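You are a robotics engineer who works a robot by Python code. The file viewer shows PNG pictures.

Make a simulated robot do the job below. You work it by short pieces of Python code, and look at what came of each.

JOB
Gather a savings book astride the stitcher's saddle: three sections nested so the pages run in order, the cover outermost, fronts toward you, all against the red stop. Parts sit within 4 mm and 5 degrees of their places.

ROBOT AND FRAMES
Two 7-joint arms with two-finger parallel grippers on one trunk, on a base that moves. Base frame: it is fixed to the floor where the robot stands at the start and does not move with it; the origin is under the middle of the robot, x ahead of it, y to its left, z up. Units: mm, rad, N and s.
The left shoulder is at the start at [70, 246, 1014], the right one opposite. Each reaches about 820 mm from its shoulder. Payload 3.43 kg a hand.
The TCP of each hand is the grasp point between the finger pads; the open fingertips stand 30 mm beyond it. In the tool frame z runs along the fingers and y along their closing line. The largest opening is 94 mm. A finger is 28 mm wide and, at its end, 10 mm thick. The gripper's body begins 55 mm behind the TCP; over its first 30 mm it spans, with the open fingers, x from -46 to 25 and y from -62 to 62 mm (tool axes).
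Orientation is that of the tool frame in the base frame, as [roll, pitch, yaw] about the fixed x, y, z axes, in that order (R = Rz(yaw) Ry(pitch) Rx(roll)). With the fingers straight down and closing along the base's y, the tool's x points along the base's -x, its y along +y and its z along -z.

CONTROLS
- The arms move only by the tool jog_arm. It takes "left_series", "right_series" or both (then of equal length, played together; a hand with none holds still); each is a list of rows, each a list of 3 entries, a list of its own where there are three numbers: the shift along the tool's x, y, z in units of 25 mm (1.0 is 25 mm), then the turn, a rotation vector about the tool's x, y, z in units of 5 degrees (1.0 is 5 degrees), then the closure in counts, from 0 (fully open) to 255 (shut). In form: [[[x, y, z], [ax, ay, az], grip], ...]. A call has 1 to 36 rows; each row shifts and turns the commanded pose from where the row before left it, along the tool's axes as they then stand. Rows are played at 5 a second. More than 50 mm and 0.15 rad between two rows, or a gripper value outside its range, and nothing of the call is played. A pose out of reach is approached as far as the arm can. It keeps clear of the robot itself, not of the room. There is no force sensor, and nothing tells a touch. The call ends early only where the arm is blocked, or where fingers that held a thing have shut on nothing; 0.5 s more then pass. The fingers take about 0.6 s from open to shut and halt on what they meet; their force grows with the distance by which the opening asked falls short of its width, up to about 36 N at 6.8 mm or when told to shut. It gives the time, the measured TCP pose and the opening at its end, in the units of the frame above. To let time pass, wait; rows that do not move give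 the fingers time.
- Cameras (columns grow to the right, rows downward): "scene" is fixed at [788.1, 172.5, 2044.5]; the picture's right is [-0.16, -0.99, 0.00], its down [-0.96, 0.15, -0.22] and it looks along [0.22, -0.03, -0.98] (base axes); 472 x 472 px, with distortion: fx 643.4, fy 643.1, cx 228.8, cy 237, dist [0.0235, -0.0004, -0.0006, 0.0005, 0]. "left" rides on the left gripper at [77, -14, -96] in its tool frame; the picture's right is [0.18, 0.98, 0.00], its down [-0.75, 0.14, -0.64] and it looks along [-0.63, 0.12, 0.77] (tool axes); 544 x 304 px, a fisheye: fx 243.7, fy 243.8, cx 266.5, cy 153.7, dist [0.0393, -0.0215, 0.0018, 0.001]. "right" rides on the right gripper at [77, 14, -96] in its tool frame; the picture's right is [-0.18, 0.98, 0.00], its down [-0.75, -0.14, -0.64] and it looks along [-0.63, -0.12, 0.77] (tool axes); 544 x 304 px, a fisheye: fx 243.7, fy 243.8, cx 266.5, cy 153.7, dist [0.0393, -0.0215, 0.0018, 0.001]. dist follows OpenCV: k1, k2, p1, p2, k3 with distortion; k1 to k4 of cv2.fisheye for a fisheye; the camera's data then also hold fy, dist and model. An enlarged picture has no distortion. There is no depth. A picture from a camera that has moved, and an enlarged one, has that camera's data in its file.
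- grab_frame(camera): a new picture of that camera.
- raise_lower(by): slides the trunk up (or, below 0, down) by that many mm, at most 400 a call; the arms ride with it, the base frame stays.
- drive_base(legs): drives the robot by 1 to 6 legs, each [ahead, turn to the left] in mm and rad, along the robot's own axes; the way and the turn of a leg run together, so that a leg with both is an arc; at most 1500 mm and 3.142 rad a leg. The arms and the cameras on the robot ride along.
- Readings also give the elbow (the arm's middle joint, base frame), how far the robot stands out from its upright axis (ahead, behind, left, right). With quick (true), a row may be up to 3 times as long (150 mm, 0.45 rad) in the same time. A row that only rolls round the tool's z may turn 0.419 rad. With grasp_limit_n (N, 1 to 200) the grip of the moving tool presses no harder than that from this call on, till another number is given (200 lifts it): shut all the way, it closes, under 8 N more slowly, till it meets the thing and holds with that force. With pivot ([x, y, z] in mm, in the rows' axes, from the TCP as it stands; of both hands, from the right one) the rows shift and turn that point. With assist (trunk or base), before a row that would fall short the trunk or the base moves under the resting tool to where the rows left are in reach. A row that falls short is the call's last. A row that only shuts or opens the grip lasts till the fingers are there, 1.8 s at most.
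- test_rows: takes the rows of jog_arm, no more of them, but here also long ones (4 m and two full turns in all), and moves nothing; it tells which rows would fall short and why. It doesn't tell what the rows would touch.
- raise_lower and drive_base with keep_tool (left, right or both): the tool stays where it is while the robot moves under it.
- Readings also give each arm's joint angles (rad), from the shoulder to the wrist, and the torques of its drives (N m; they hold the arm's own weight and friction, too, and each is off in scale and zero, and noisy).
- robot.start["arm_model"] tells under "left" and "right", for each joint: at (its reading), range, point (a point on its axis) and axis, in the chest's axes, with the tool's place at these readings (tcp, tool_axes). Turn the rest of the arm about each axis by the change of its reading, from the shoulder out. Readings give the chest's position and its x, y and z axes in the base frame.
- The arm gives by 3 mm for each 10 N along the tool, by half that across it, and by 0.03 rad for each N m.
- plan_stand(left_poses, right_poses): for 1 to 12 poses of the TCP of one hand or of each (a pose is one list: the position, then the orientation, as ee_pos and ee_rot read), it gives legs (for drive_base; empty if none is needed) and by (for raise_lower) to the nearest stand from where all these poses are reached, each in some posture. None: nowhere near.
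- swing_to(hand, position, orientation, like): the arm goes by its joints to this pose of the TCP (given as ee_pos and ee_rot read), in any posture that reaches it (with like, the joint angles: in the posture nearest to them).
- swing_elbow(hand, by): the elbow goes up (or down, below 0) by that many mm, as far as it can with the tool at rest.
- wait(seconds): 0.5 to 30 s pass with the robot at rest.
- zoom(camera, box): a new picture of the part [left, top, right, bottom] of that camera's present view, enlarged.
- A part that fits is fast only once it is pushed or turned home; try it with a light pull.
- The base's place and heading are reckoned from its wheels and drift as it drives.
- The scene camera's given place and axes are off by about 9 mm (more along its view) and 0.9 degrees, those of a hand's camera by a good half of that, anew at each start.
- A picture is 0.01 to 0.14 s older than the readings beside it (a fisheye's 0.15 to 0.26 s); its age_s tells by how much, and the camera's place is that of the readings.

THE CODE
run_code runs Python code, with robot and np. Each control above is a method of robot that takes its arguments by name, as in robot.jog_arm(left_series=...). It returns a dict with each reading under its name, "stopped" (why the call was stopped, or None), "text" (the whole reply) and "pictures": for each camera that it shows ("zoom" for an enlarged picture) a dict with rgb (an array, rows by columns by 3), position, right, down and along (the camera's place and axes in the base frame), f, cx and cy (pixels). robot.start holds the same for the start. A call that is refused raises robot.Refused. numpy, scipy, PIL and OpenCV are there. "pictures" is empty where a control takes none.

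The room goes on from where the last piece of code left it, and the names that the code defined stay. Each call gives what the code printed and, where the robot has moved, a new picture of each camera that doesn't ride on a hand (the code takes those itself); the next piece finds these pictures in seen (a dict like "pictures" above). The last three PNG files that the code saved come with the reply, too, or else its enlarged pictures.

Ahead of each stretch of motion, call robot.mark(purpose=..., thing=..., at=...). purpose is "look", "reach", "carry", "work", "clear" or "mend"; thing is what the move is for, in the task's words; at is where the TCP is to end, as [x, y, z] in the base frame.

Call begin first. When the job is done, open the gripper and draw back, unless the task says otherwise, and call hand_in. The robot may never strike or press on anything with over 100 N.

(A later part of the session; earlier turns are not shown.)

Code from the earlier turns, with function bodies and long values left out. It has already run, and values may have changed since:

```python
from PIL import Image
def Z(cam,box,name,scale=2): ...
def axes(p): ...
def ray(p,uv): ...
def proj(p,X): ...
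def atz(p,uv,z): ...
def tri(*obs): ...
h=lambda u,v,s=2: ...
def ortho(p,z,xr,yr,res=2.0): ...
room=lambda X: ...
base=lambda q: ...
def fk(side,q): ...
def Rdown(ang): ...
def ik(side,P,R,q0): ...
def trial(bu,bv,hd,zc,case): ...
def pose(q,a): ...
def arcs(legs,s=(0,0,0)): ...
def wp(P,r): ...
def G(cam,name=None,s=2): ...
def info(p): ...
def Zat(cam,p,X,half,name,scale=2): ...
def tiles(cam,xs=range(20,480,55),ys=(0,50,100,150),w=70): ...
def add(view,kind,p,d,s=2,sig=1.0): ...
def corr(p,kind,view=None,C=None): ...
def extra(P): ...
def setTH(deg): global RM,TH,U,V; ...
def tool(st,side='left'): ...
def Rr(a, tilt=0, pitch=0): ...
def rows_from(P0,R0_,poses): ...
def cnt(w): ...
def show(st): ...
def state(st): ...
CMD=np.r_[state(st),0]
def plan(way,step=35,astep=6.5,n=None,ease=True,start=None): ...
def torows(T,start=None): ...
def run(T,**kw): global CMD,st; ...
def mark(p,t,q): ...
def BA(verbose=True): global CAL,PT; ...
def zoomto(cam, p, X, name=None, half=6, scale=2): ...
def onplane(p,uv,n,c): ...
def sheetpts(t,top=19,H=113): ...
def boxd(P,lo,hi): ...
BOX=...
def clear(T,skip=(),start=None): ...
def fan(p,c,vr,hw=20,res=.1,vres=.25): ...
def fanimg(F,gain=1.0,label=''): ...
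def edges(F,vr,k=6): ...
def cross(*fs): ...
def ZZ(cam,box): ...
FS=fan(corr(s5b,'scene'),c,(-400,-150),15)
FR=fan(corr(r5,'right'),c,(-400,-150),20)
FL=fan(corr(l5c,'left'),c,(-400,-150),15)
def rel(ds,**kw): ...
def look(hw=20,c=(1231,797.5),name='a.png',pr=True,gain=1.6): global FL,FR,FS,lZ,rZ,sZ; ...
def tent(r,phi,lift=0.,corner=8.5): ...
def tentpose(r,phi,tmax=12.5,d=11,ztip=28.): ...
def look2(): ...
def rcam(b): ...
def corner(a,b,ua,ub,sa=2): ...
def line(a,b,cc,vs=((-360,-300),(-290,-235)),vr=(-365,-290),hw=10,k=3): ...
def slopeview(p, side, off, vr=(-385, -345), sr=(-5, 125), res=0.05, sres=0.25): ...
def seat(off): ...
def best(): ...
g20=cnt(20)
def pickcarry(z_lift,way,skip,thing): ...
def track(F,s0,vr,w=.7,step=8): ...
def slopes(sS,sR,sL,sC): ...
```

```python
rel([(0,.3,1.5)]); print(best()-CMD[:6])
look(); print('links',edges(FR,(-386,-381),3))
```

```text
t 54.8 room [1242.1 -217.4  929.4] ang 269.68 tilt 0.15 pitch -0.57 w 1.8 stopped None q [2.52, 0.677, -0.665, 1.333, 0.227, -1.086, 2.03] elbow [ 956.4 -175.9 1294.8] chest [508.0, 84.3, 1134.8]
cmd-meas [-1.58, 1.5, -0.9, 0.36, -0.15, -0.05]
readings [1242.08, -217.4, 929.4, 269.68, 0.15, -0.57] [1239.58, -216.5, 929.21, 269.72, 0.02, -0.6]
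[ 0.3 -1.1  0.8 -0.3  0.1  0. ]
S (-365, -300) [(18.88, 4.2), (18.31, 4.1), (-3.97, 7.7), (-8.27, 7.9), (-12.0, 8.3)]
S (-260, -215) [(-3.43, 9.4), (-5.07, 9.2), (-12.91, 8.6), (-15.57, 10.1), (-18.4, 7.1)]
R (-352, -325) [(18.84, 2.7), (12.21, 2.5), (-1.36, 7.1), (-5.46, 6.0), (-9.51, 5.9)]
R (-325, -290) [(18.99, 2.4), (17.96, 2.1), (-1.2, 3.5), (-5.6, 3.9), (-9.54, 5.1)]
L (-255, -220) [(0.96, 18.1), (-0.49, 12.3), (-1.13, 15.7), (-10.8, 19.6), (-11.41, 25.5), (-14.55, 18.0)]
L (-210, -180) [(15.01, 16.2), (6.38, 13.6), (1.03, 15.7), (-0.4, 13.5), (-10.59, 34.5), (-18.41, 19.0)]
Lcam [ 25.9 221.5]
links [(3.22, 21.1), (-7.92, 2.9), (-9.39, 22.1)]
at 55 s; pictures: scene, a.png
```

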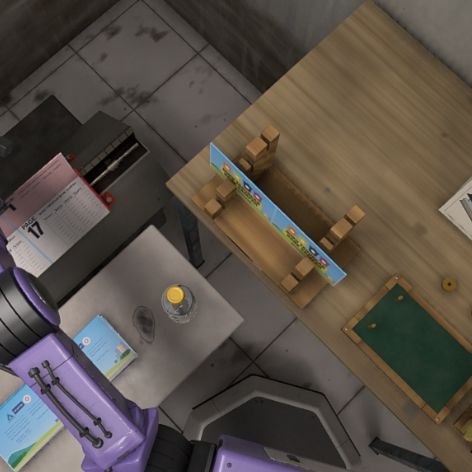

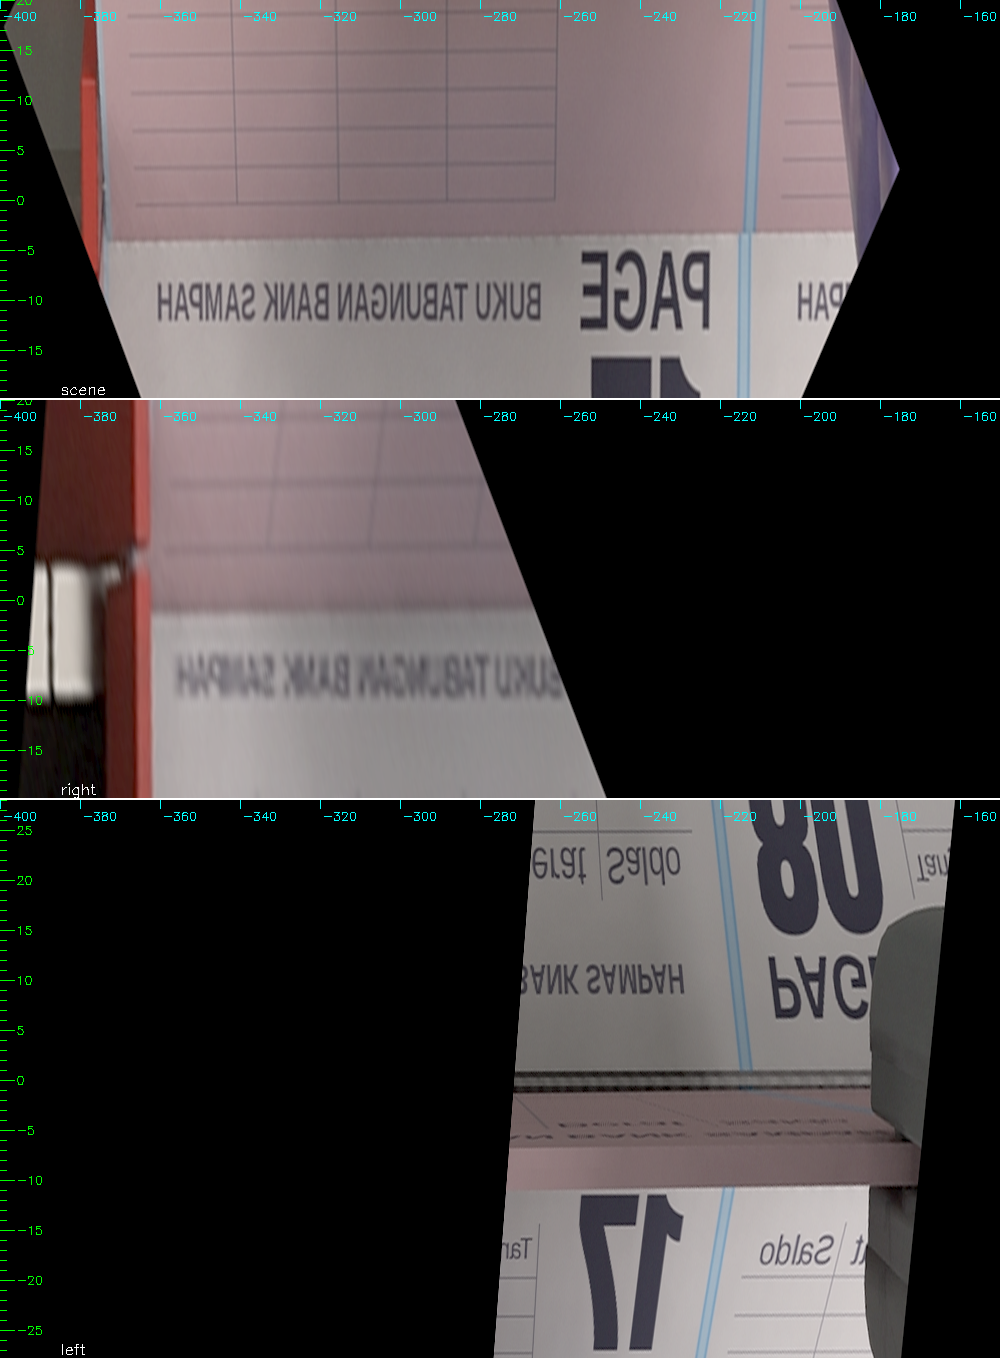

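```python
import time; time.sleep(.5)
look(); print('links',edges(FR,(-386,-381),3)); print(sZ['age_s'],rZ['age_s'],lZ['age_s'])
```

```text
S (-365, -300) [(18.87, 4.2), (18.31, 4.1), (-3.97, 7.8), (-8.27, 7.9), (-12.0, 8.4)]
S (-260, -215) [(-3.43, 9.2), (-5.07, 9.3), (-12.91, 8.7), (-15.57, 10.2), (-18.4, 7.1)]
R (-352, -325) [(18.84, 2.8), (12.2, 2.5), (-1.36, 7.1), (-5.47, 6.0), (-9.5, 6.1)]
R (-325, -290) [(19.01, 2.3), (12.37, 2.1), (-1.2, 3.6), (-5.59, 3.9), (-9.52, 5.1)]
L (-255, -220) [(0.96, 17.6), (-0.49, 12.0), (-1.13, 15.3), (-10.8, 19.0), (-11.41, 24.8), (-14.55, 17.5)]
L (-210, -180) [(15.01, 15.7), (6.38, 13.1), (1.03, 15.3), (-0.4, 13.1), (-10.59, 33.6), (-18.41, 18.5)]
Lcam [ 25.9 221.5]
links [(3.2, 21.2), (-7.94, 3.1), (-9.38, 22.4)]
0.078 0.189 0.239
at 55 s; pictures: a.png
```

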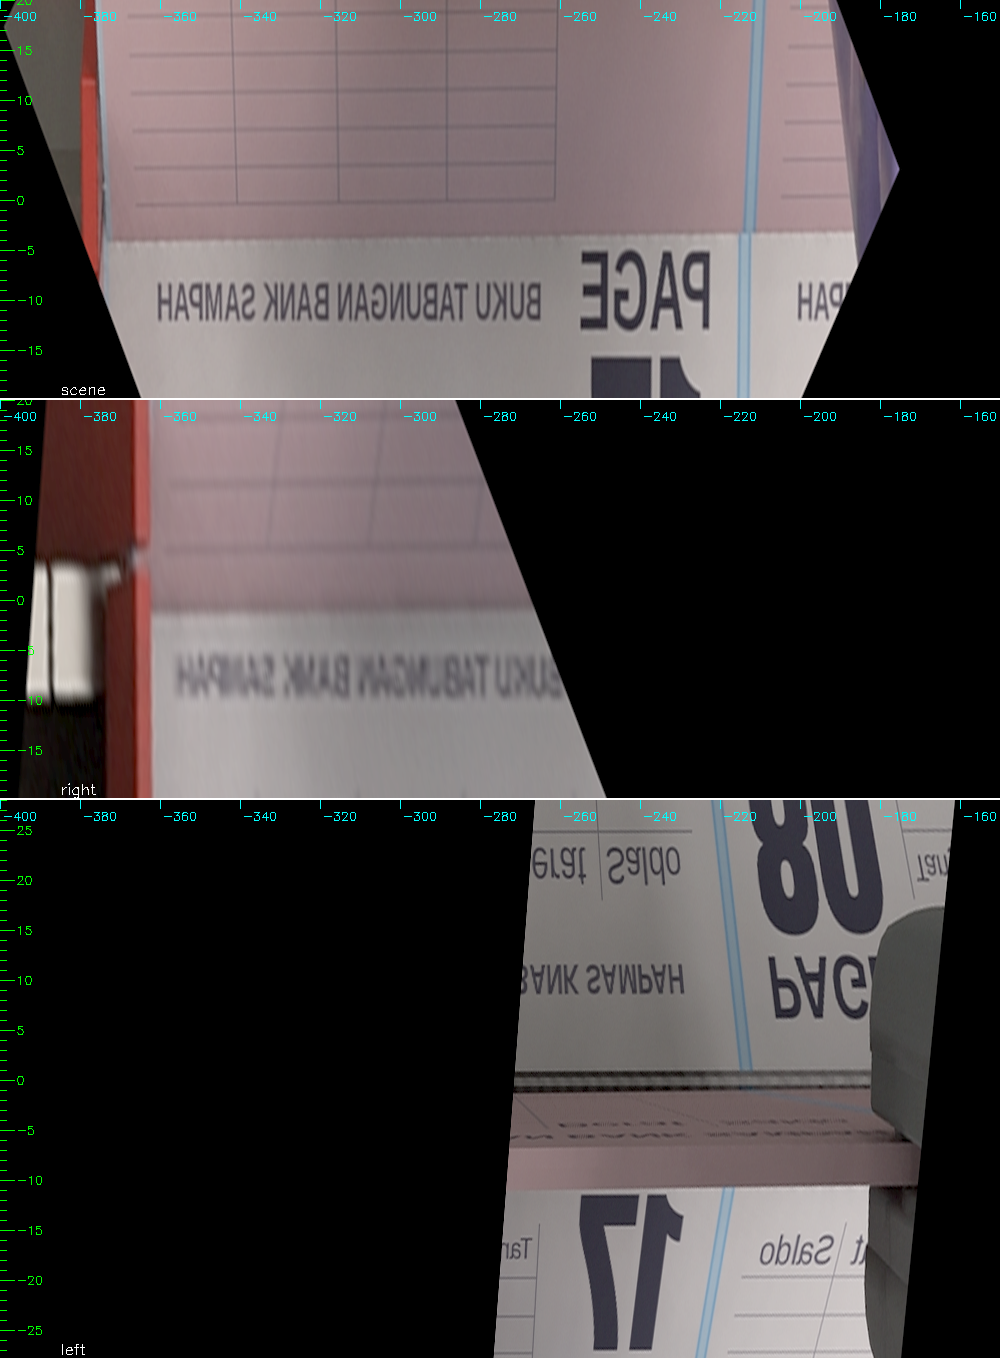

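```python
rel([(.5,0,.9),(0,0,0)]); print(best()-CMD[:6])
look(); print('links',edges(FR,(-386,-381),3))
```

```text
t 55.2 room [1241.2 -217.1  930.2] ang 269.68 tilt 0.09 pitch -0.57 w 1.8 stopped None q [2.522, 0.677, -0.665, 1.33, 0.229, -1.089, 2.03] elbow [ 955.8 -173.5 1297.8] chest [508.0, 84.3, 1134.8]
cmd-meas [-0.22, 1.17, -0.8, 0.36, -0.09, -0.05]
readings [1241.22, -217.07, 930.2, 269.68, 0.09, -0.57] [1240.0, -216.48, 928.72, 269.75, -0.0, -0.6]
[-0.4 -0.9  0.1 -0.3  0.   0. ]
S (-365, -300) [(19.38, 4.1), (12.29, 4.0), (-2.68, 7.9), (-8.45, 7.9), (-12.19, 8.2)]
S (-260, -215) [(-2.14, 8.7), (-5.27, 9.1), (-6.57, 7.0), (-13.1, 8.8), (-15.76, 10.2)]
R (-352, -325) [(19.4, 2.4), (13.89, 2.3), (0.45, 6.8), (-5.64, 6.0), (-9.68, 6.1)]
R (-325, -290) [(19.57, 1.9), (14.02, 1.9), (0.64, 3.7), (-5.78, 4.1), (-9.7, 5.0)]
L (-255, -220) [(2.22, 18.4), (1.59, 11.1), (0.77, 11.4), (-0.26, 14.5), (-10.63, 8.9), (-13.24, 18.0)]
L (-210, -180) [(16.16, 16.1), (10.41, 12.7), (7.59, 13.2), (2.3, 16.0), (-10.28, 34.8), (-17.1, 18.9)]
Lcam [ 26.4 221. ]
links [(3.25, 20.7), (-7.75, 3.0), (-9.29, 21.8)]
at 55 s; pictures: scene, a.png
```

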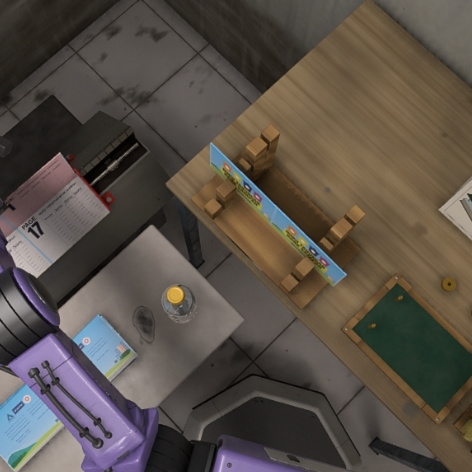

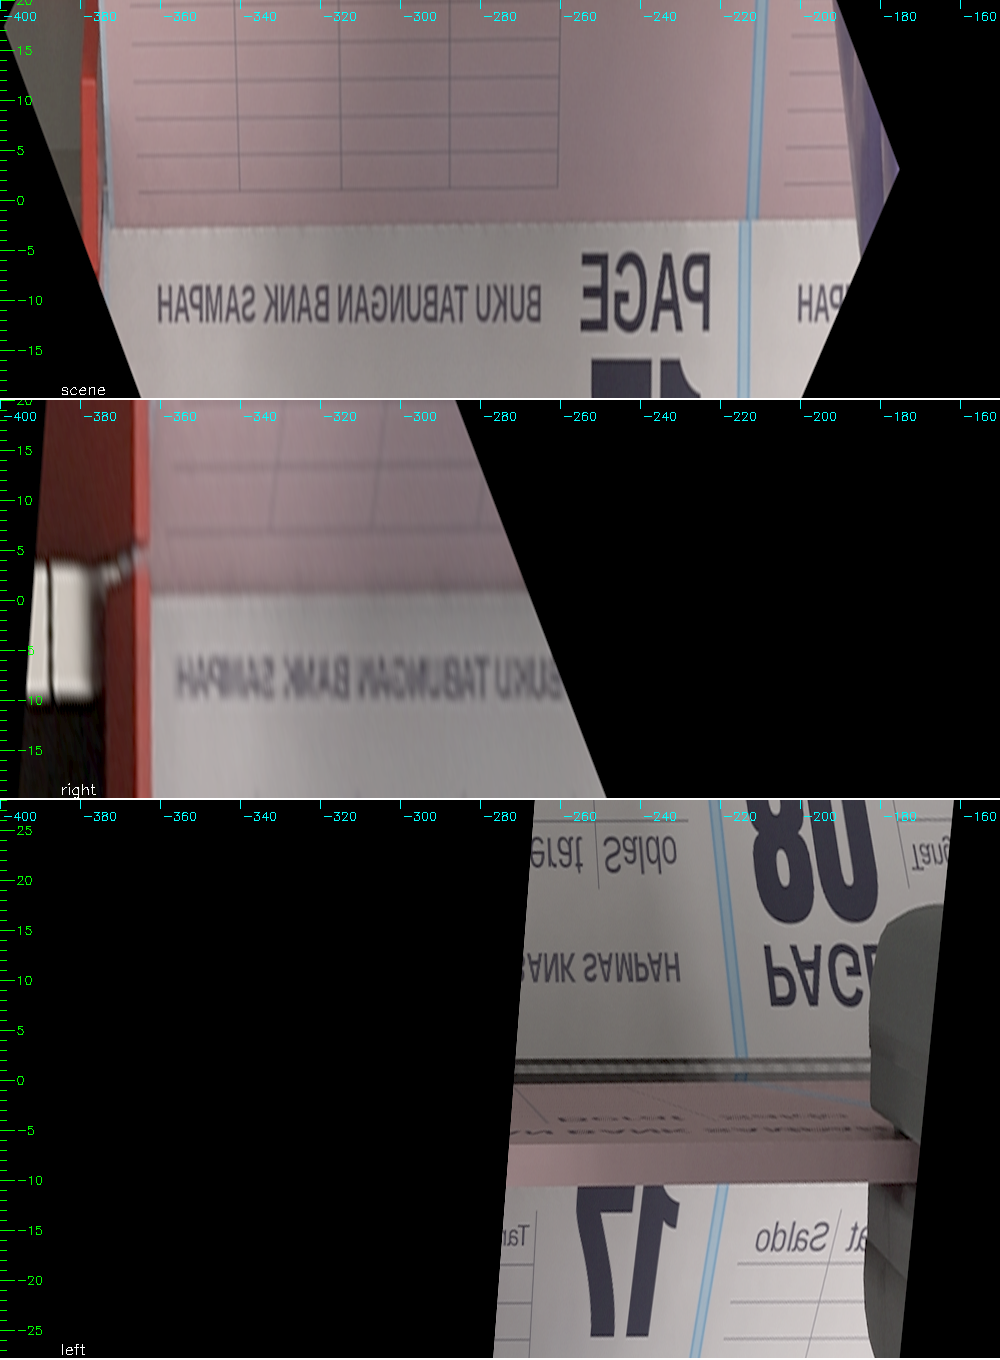

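```python
st=robot.wait(seconds=.5); show(st)
look(); print('links',edges(FR,(-386,-381),3))
```

```text
t 55.7 room [1241.1 -217.   930.2] ang 269.68 tilt 0.15 pitch -0.57 w 1.8 stopped None q [2.522, 0.677, -0.667, 1.33, 0.229, -1.089, 2.03] elbow [ 955.8 -173.5 1297.8] chest [507.9, 84.2, 1134.8]
S (-365, -300) [(19.5, 4.1), (16.17, 4.1), (-2.5, 8.0), (-8.45, 8.0), (-12.19, 8.3)]
S (-260, -215) [(-2.0, 9.0), (-5.26, 9.2), (-6.57, 7.1), (-13.1, 8.9), (-15.76, 9.9)]
R (-352, -325) [(14.51, 2.5), (13.42, 2.2), (1.09, 7.4), (-5.72, 6.4), (-9.76, 6.2)]
R (-325, -290) [(14.61, 2.1), (13.6, 1.9), (1.21, 3.9), (-5.84, 4.3), (-9.79, 5.2)]
L (-255, -220) [(1.7, 17.1), (1.08, 9.9), (0.32, 9.5), (-0.19, 13.0), (-10.79, 7.7), (-13.67, 16.7)]
L (-210, -180) [(15.64, 14.8), (12.97, 13.2), (7.06, 12.5), (1.78, 14.8), (-10.41, 32.6), (-17.5, 17.9)]
Lcam [ 26.3 221. ]
links [(3.22, 21.9), (-7.82, 3.0), (-9.37, 23.0)]
at 56 s; pictures: scene, a.png
```

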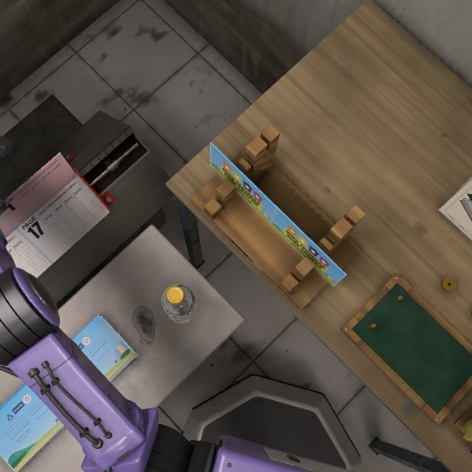

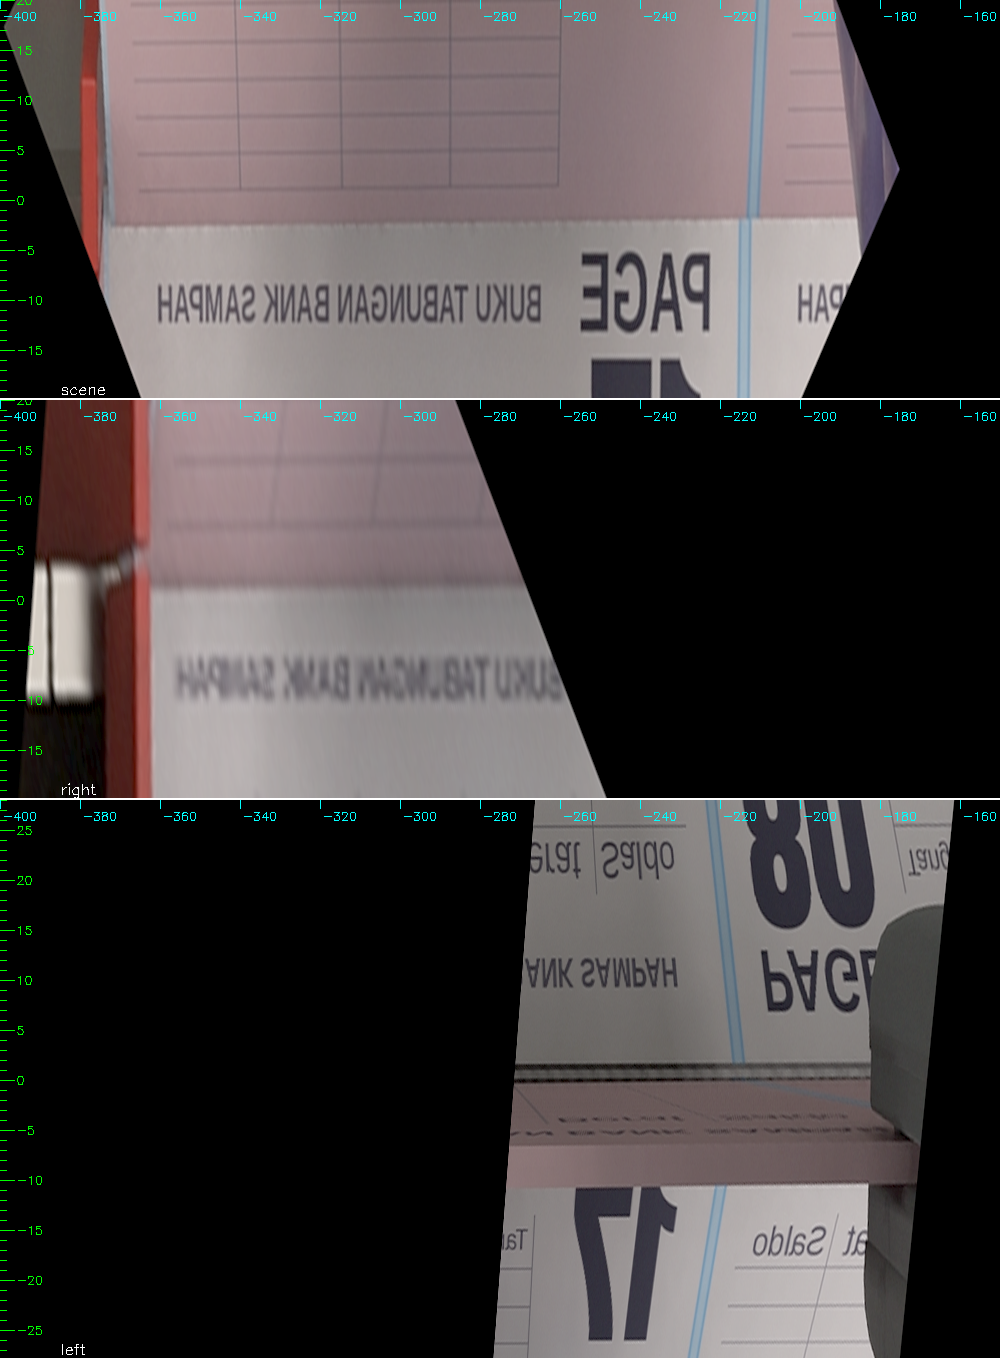

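```python
rel([(3,0,-.2),(3.5,0,-1.0),(0,0,0)]); print(best()-CMD[:6])
look(); print('links',edges(FR,(-386,-381),3))
```

```text
t 56.9 room [1247.1 -217.1  929.9] ang 269.91 tilt 0.15 pitch -0.29 w 2.4 stopped None q [2.505, 0.691, -0.654, 1.293, 0.237, -1.107, 2.035] elbow [ 962.5 -174.7 1288.8] chest [507.9, 84.3, 1134.8]
cmd-meas [0.43, 1.23, -1.7, 0.13, -0.15, -0.33]
readings [1247.07, -217.13, 929.9, 269.91, 0.15, -0.29] [1247.37, -216.82, 928.27, 269.95, 0.22, -0.38]
[-0.3 -1.1  0.9 -0.1  0.2  0.3]
S (-365, -300) [(19.05, 4.7), (14.9, 4.7), (-1.6, 7.9), (-8.54, 8.5), (-12.29, 9.2)]
S (-260, -215) [(-1.57, 9.8), (-5.36, 9.3), (-13.22, 8.9), (-15.86, 10.3), (-18.71, 7.8)]
R (-352, -325) [(15.98, 2.6), (9.26, 2.4), (2.05, 7.2), (-5.91, 6.8), (-9.97, 6.6)]
R (-325, -290) [(15.95, 2.1), (14.86, 2.0), (1.97, 3.5), (-6.05, 4.5), (-9.96, 5.4)]
L (-255, -220) [(-1.81, 15.6), (-2.35, 17.3), (-2.96, 14.7), (-4.46, 13.4), (-8.54, 25.9), (-11.53, 19.7)]
L (-210, -180) [(17.47, 16.8), (-1.79, 38.1), (-14.68, 11.4), (-15.2, 20.4), (-16.58, 10.5), (-23.73, 10.4)]
Lcam [ 33.7 220.9]
links [(3.1, 22.2), (-8.0, 3.3), (-9.43, 21.8)]
at 57 s; pictures: scene, a.png
```

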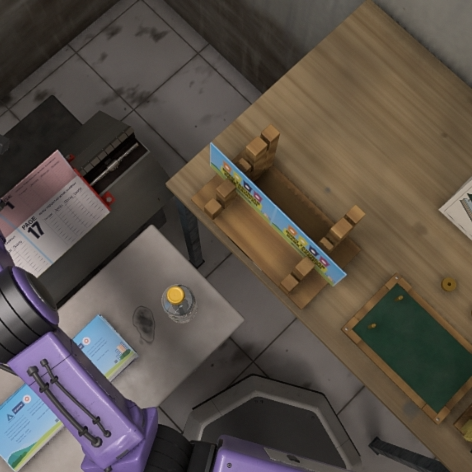

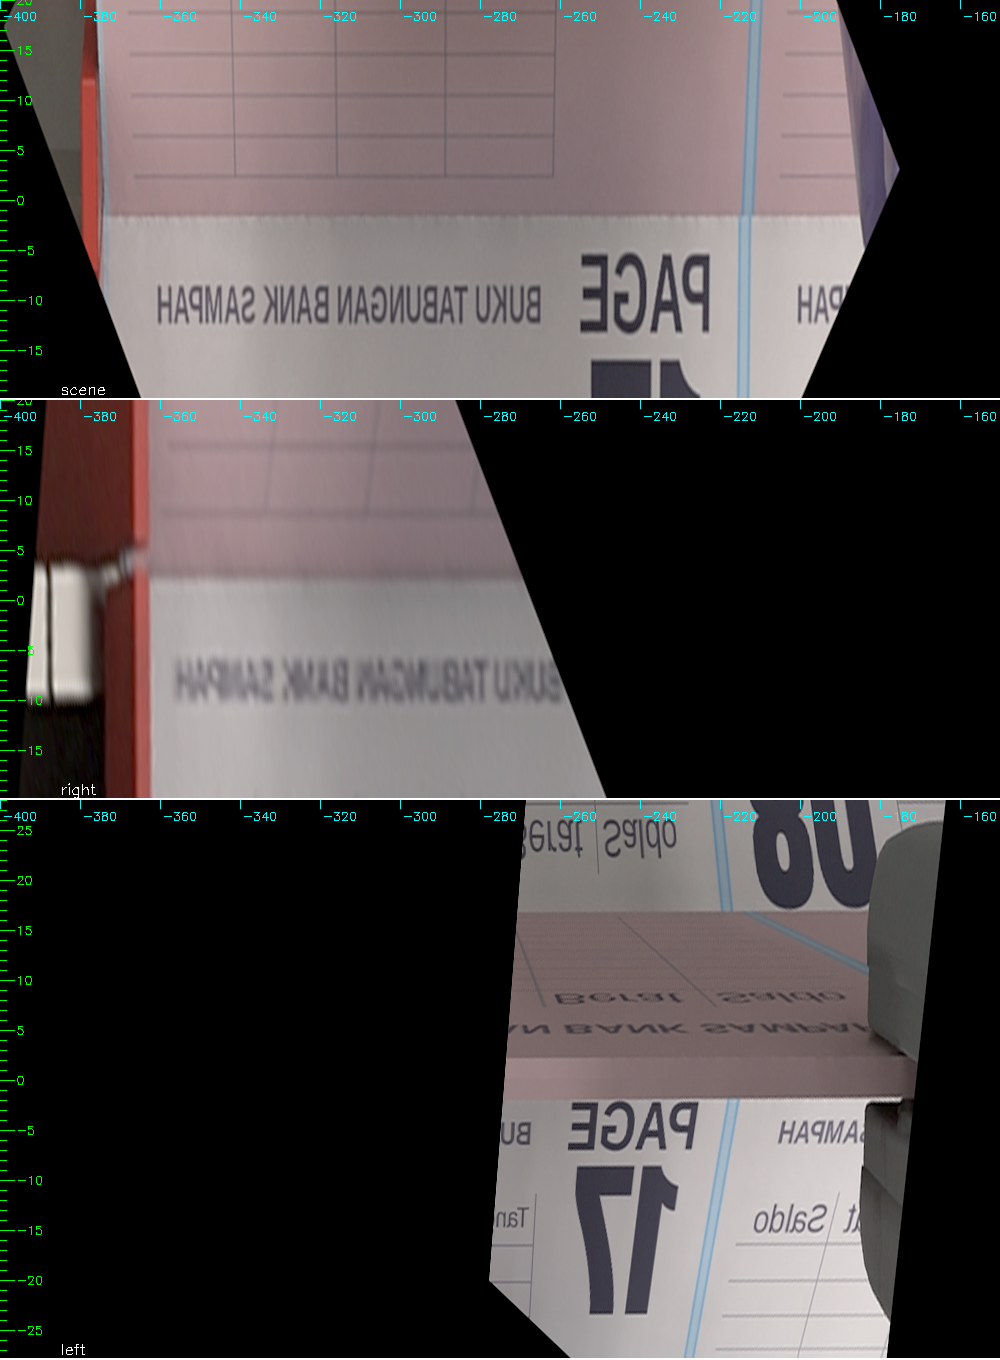

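```python
mark('carry','the section with page 1, onto the saddle',CMD[:3]+[-14.5,.8,-74])
rel([(0,0,-6),(-5,.8,-9,0,0,.15),(-6,0,-14,0,0,.1),(-3.5,0,-17),(0,0,-16),(0,0,-12)])
pa,pb,pc_=look2()
```

```text
t 58.7 room [1234.1 -216.8  853.5] ang 269.97 tilt 0.26 pitch -0.17 w 10.3 stopped None q [2.375, 0.764, -0.571, 1.333, 0.173, -0.911, 1.981] elbow [ 980.3 -174.2 1261.9] chest [508.8, 83.2, 1134.2]
cmd-meas [-1.09, 1.65, 0.7, 0.07, -0.26, -0.2]
at 59 s; pictures: scene, a.png, b.png, c.png
```

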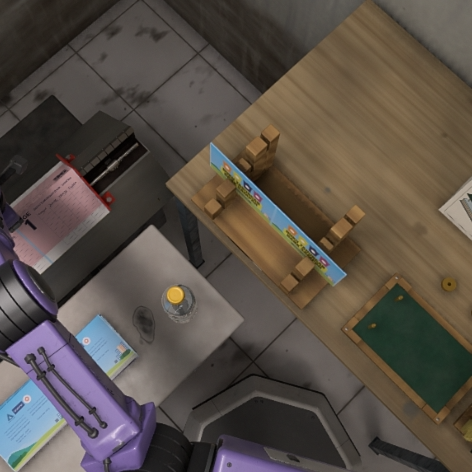

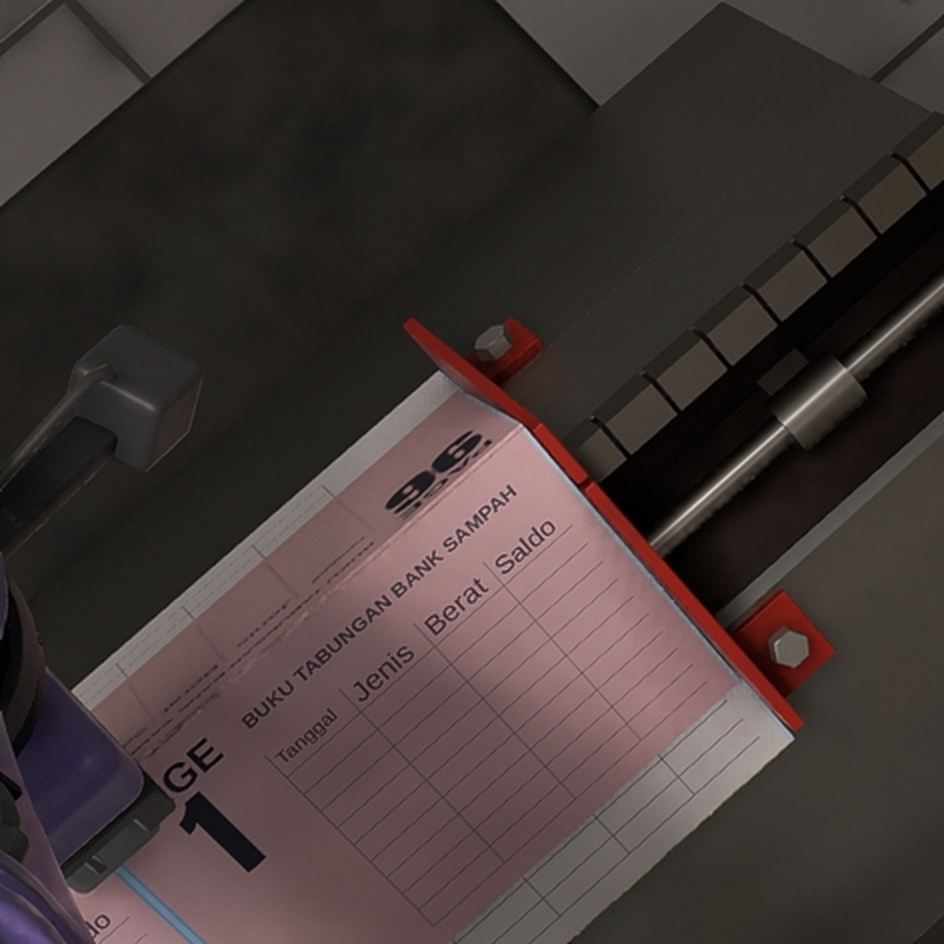

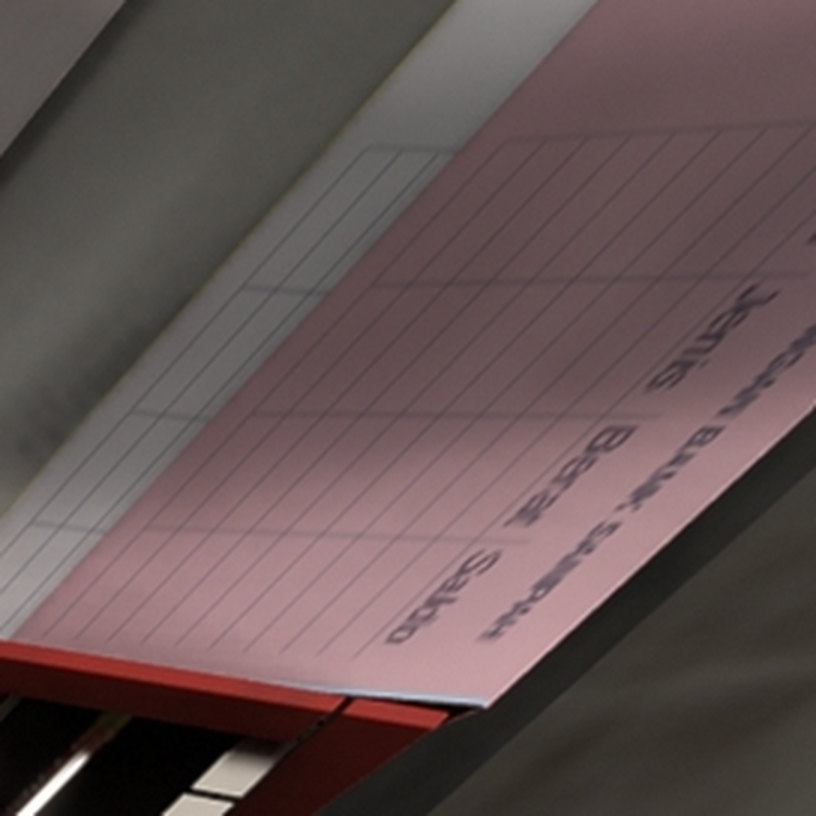

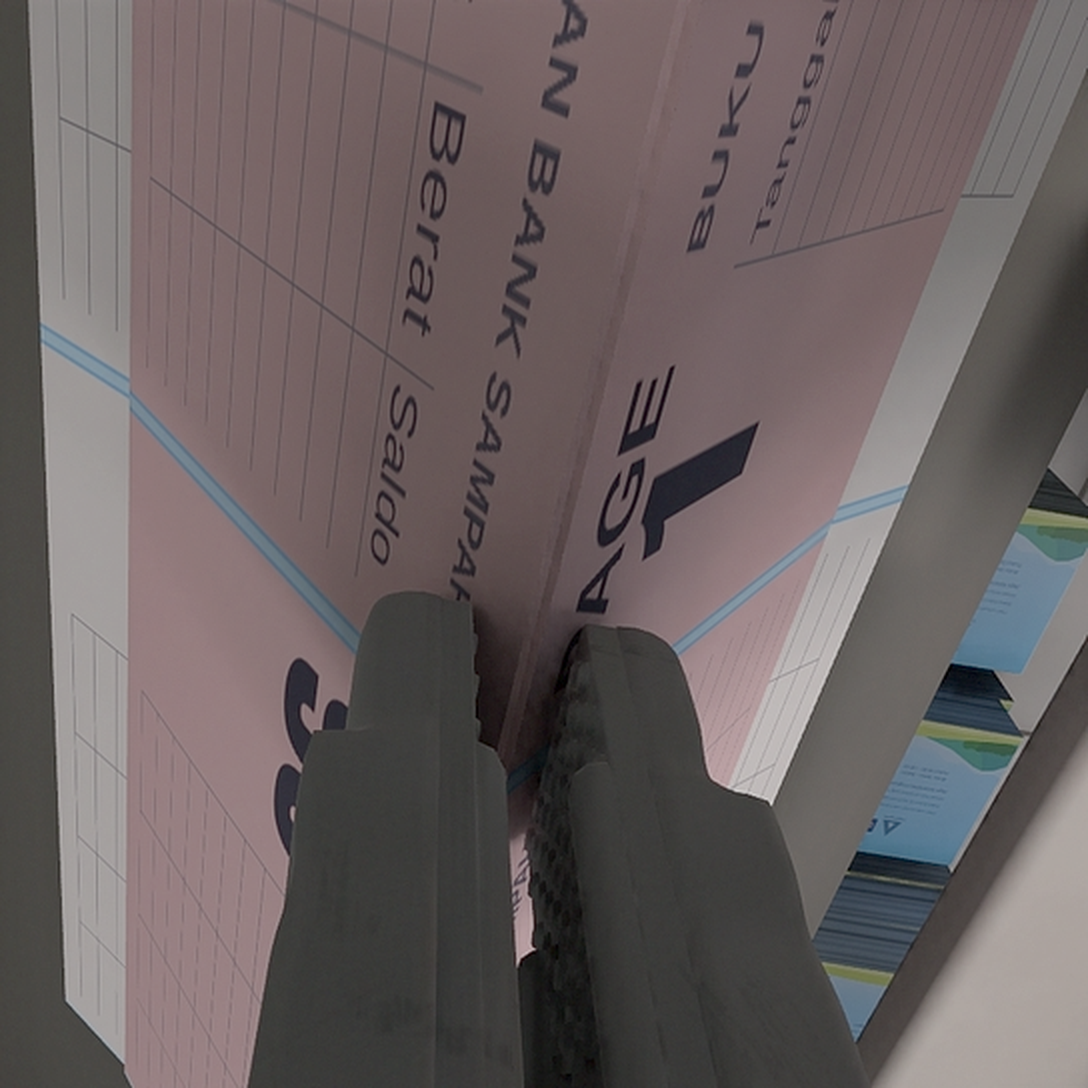

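```python
mark('clear','the section with page 1',CMD[:3]+[0,0,15])
rel([(0,0,0,0,0,0,g20),(0,0,5),(0,0,10)])
sp=seat(3.0)
c_=ZZ('left',[170,0,390,200]); Image.fromarray((255*(c_['rgb']/255.)**.65).astype(np.uint8)).resize((1088,1088),Image.LANCZOS).save('c.png')
```

```text
t 60.0 room [1233.1 -217.2  867.4] ang 269.91 tilt 0.03 pitch -0.34 w 20.0 stopped None q [2.407, 0.742, -0.593, 1.34, 0.183, -0.948, 1.995] elbow [ 975.1 -176.5 1269.5] chest [508.4, 83.1, 1134.2]
cmd-meas [-0.09, 2.07, 1.8, 0.13, -0.03, -0.03]
at 60 s; pictures: scene, a.png, b.png, c.png
```

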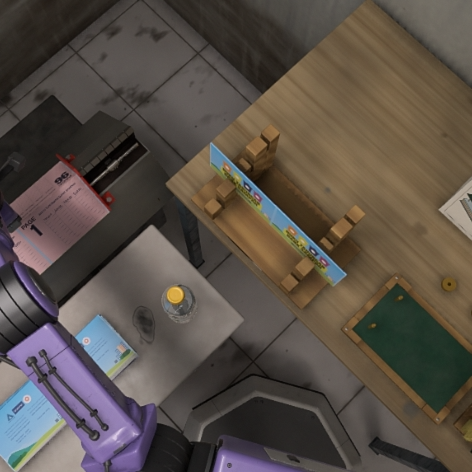

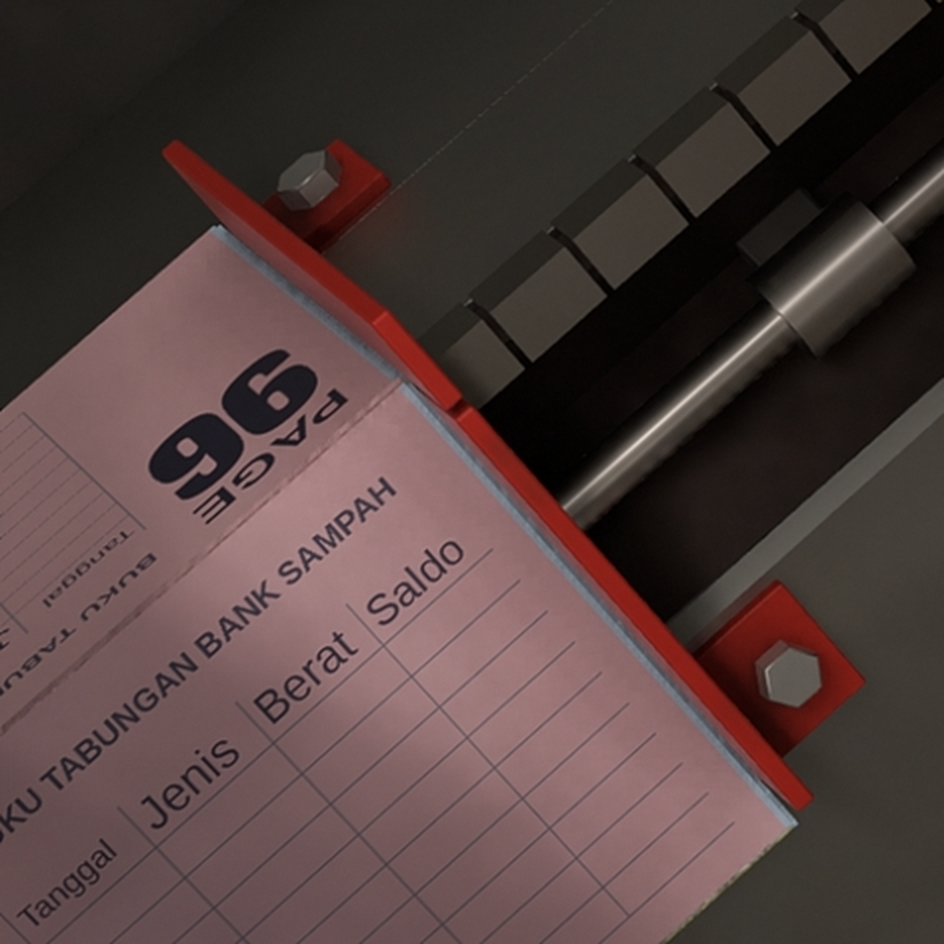

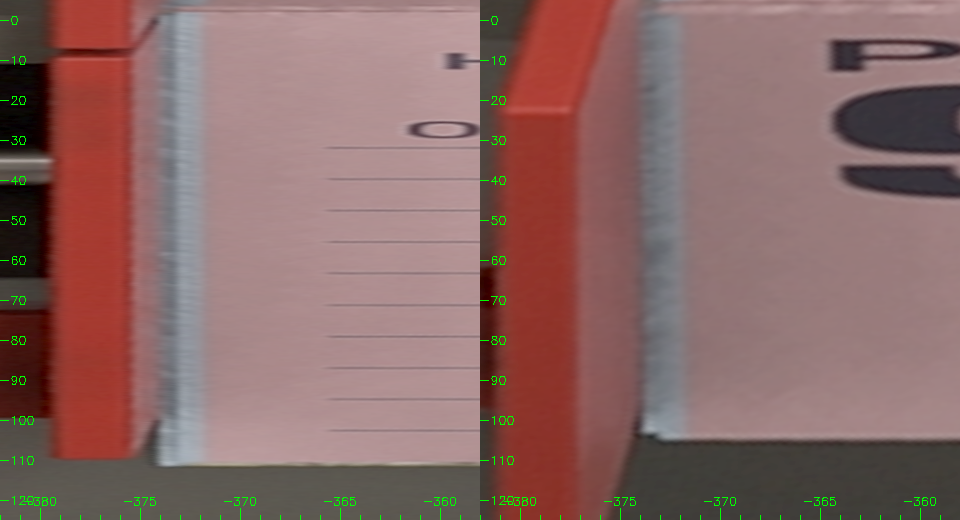

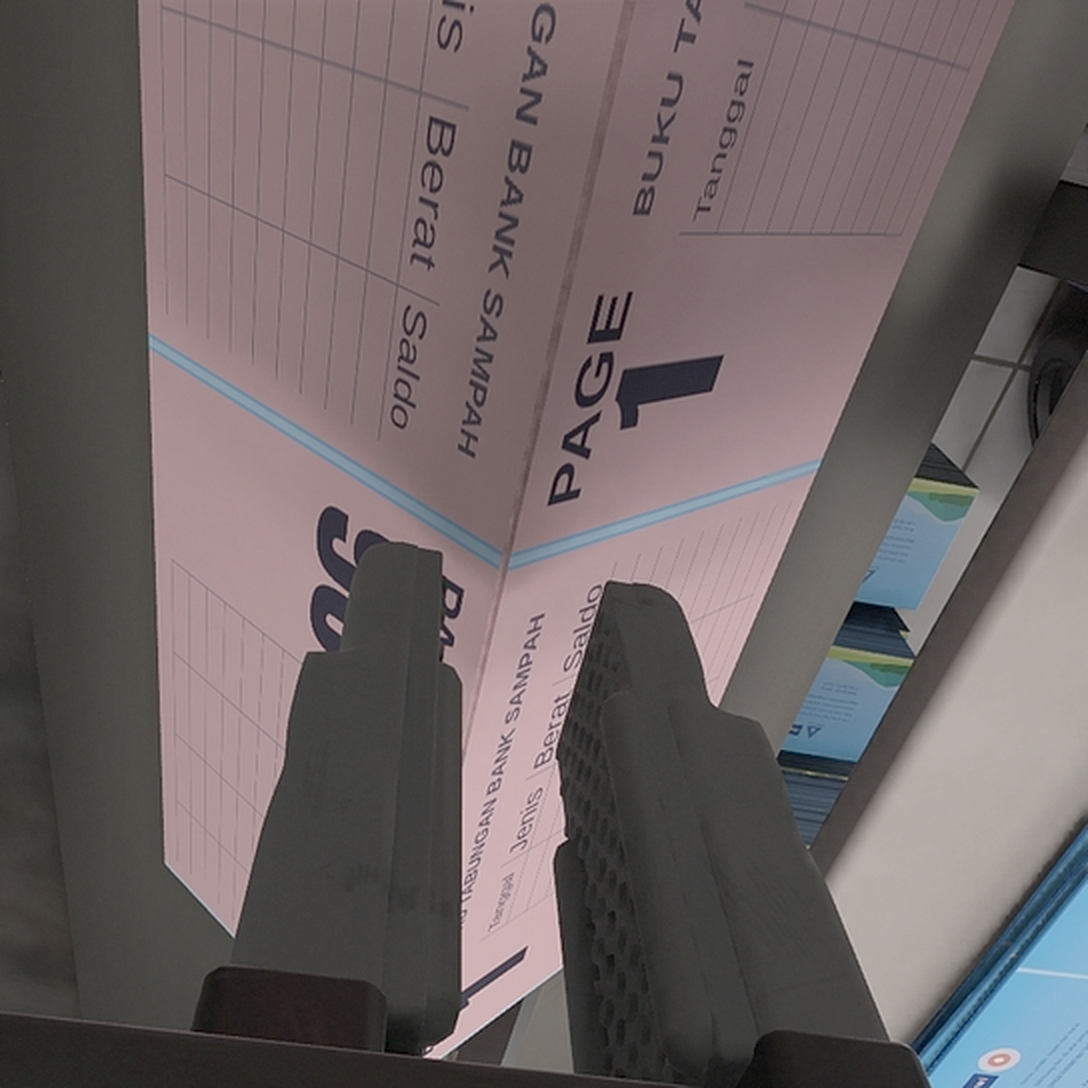

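```python
gc=room((PT['cF']+PT['cN'])/2)+[0,1.5,17.0]; print(gc)
T=plan([[1228,-235,930,265,0,0,g20],[1200,-305,1005,247,0,0,g20],[1100,-440,1075,215,0,0,g20],[945,-538,1092,187,0,0,g20],[gc[0],gc[1],1070,180,0,0,g20]],step=42)
T=np.vstack([T[:-1],[[gc[0],gc[1],z,180,0,0,g20] for z in (1062,1045,1033,gc[2])]]); print(T[-8:])
tr=robot.test_rows(left_series=torows(T))['text']; print(tr); assert 'every row' in tr
mark('reach','the cover in the rack',gc)
run(T); print(best()-CMD[:6])
l9=Z('left',[215,20,345,150],'a.png')
```

```text
[ 870.4 -560.6 1028.4]
[[ 984.8 -519.7 1090.7  192.5    0.     0.   200.7]
 [ 948.1 -536.7 1092.   187.4    0.     0.   200.7]
 [ 911.8 -549.8 1086.   183.4    0.     0.   200.7]
 [ 883.7 -557.6 1075.4  181.     0.     0.   200.7]
 [ 870.4 -560.6 1062.   180.     0.     0.   200.7]
 [ 870.4 -560.6 1045.   180.     0.     0.   200.7]
 [ 870.4 -560.6 1033.   180.     0.     0.   200.7]
 [ 870.4 -560.6 1028.4  180.     0.     0.   200.7]]
every row is in reach
t 64.6 room [ 869.  -561.2 1029.1] ang 179.90 tilt 0.21 pitch -0.17 w 20.0 stopped None q [2.693, 0.037, 0.243, 1.747, 0.14, -1.134, 1.648] elbow [ 798.1 -280.7 1383.6] chest [508.5, 83.1, 1134.7]
cmd-meas [1.41, 0.58, -0.68, 0.1, -0.21, 0.17]
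readings [868.95, -561.22, 1029.1, 179.9, 0.21, -0.17] [869.37, -562.85, 1029.32, 179.92, 0.1, -0.17]
[-1.2 -1.4  0.8 -0.1  0.2 -0.2]
at 65 s; pictures: scene, a.png
```

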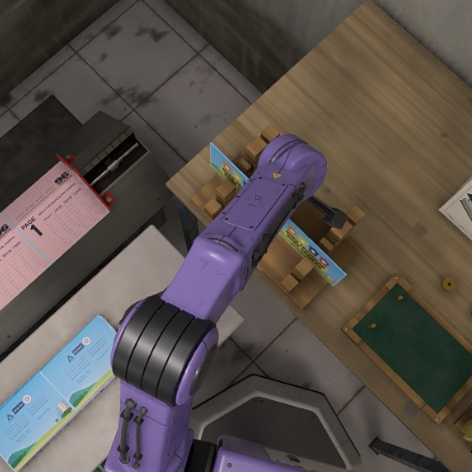

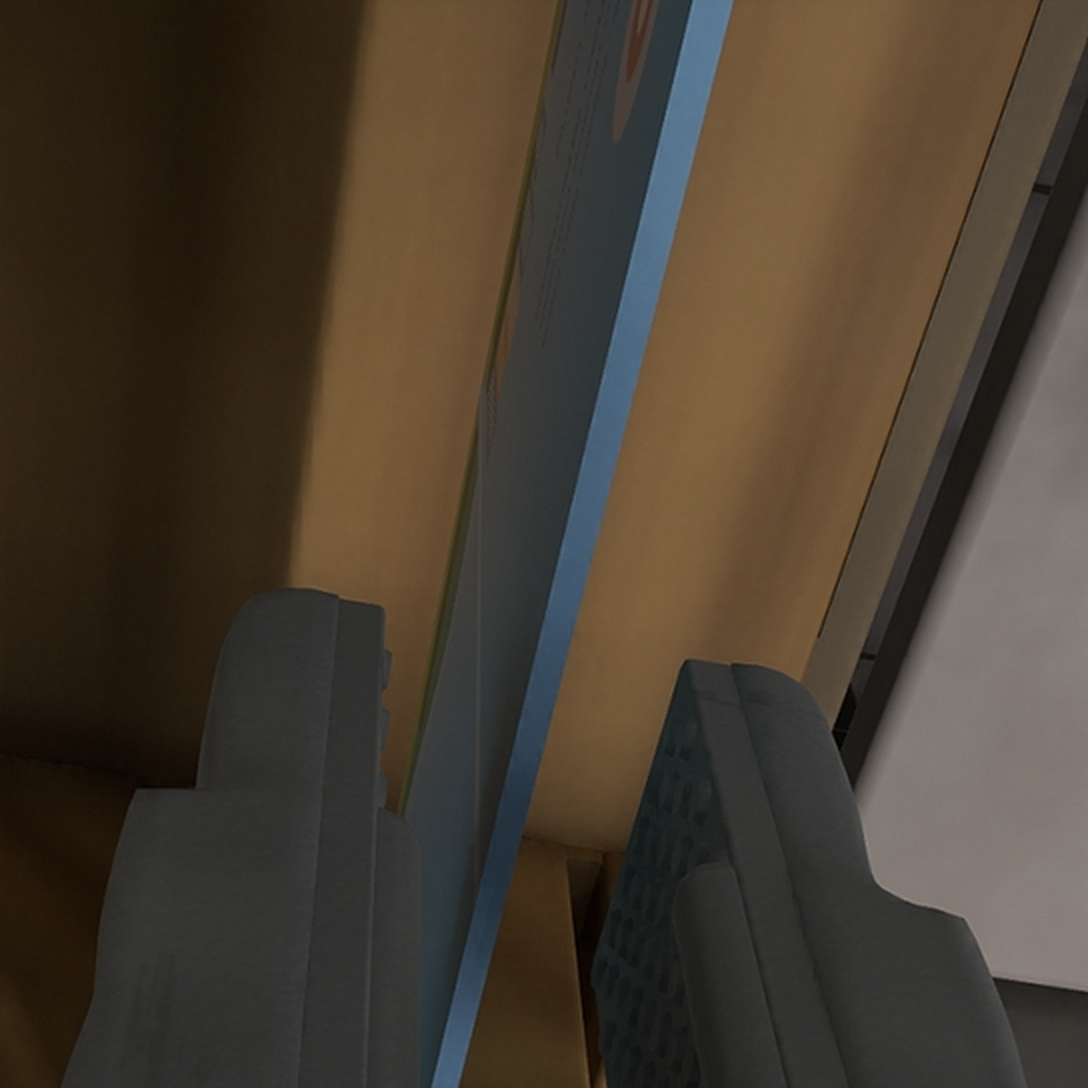

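```python
BOX['posts']=([770,-558,850],[980,-526,940]); BOX['rear']=([770,-662,850],[980,-564,1060])
way=[[CMD[0]+2,-556,1092,180,0,0,255],[935,-500,1108,184,0,0,255],[1085,-405,1095,207,0,0,255],[1187,-280,1040,246,0,-.15,255],[1220,-209,982,267,0,-.3,255],[1226,-208,937,270.12,0,-.35,255]]
T=pickcarry(70,way,('white','pink','cover'),'cover'); T=np.vstack([T,T[-1]]); print(T[:8])
mark('reach','the cover in the rack',CMD)
run(T[:1],grasp_limit_n=6); assert 0.6<st['left_width']<3
mark('carry','the cover, to the saddle',[1232,-214,857])
run(T[1:]); print(best()-CMD[:6])
look()
print('links',edges(FR,(-386,-381),3))
```

```text
23 {'bottle': 100, 'stop': 6, 'posts': 2, 'rear': 5}
every row is in reach
[[ 870.4 -560.6 1028.4  180.     0.     0.   255. ]
 [ 870.4 -560.6 1040.7  180.     0.     0.   255. ]
 [ 870.4 -560.3 1066.8  180.     0.     0.   255. ]
 [ 874.6 -552.9 1095.2  180.1    0.     0.   255. ]
 [ 898.  -530.6 1104.1  181.4    0.     0.   255. ]
 [ 929.8 -504.  1107.9  183.6    0.     0.   255. ]
 [ 958.6 -483.6 1107.5  186.3    0.     0.   255. ]
 [ 990.1 -464.8 1105.8  190.2    0.     0.   255. ]]
t 66.0 room [ 870.5 -561.4 1029.3] ang 179.90 tilt 0.15 pitch -0.06 w 1.1 stopped None q [2.693, 0.037, 0.243, 1.749, 0.14, -1.133, 1.648] elbow [ 798.1 -280.7 1383.6] chest [508.6, 83.3, 1134.7]
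cmd-meas [-0.14, 0.78, -0.88, 0.1, -0.15, 0.06]
t 71.0 room [1228.7 -209.2  936.5] ang 270.14 tilt 0.09 pitch -0.06 w 1.0 stopped None q [2.618, 0.672, -0.696, 1.412, 0.166, -1.065, 2.054] elbow [ 948.7 -160.5 1308.9] chest [508.6, 83.2, 1134.5]
cmd-meas [-2.69, 1.18, 0.5, -0.02, -0.09, -0.29]
readings [1228.69, -209.18, 936.5, 270.14, 0.09, -0.06] [1229.27, -208.82, 937.5, 270.23, 0.16, -0.1]
[ 3.  -1.   0.   0.1  0.1  0.3]
S (-365, -300) [(15.63, 5.3), (15.03, 5.0), (-1.11, 7.6), (-8.28, 9.4), (-12.03, 9.0)]
S (-260, -215) [(15.3, 4.8), (9.04, 4.7), (-5.12, 5.6), (-6.4, 6.2), (-12.94, 5.1)]
R (-352, -325) [(8.07, 2.3), (6.86, 2.8), (5.65, 3.6), (-5.03, 5.4), (-9.02, 4.8)]
R (-325, -290) [(9.07, 1.4), (6.58, 2.3), (5.38, 2.6), (-5.11, 3.5), (-9.04, 3.8)]
L (-255, -220) [(26.94, 5.4), (26.49, 5.2), (25.21, 4.8), (3.92, 9.2), (-0.97, 4.0), (-23.34, 9.9)]
L (-210, -180) [(17.34, 13.7), (12.75, 10.5), (11.8, 10.1), (9.95, 7.6), (-1.02, 17.7), (-23.43, 30.7)]
Lcam [ 16.  230.4]
links [(3.21, 21.1), (-7.85, 2.9), (-9.36, 22.5)]
at 71 s; pictures: scene, a.png
```

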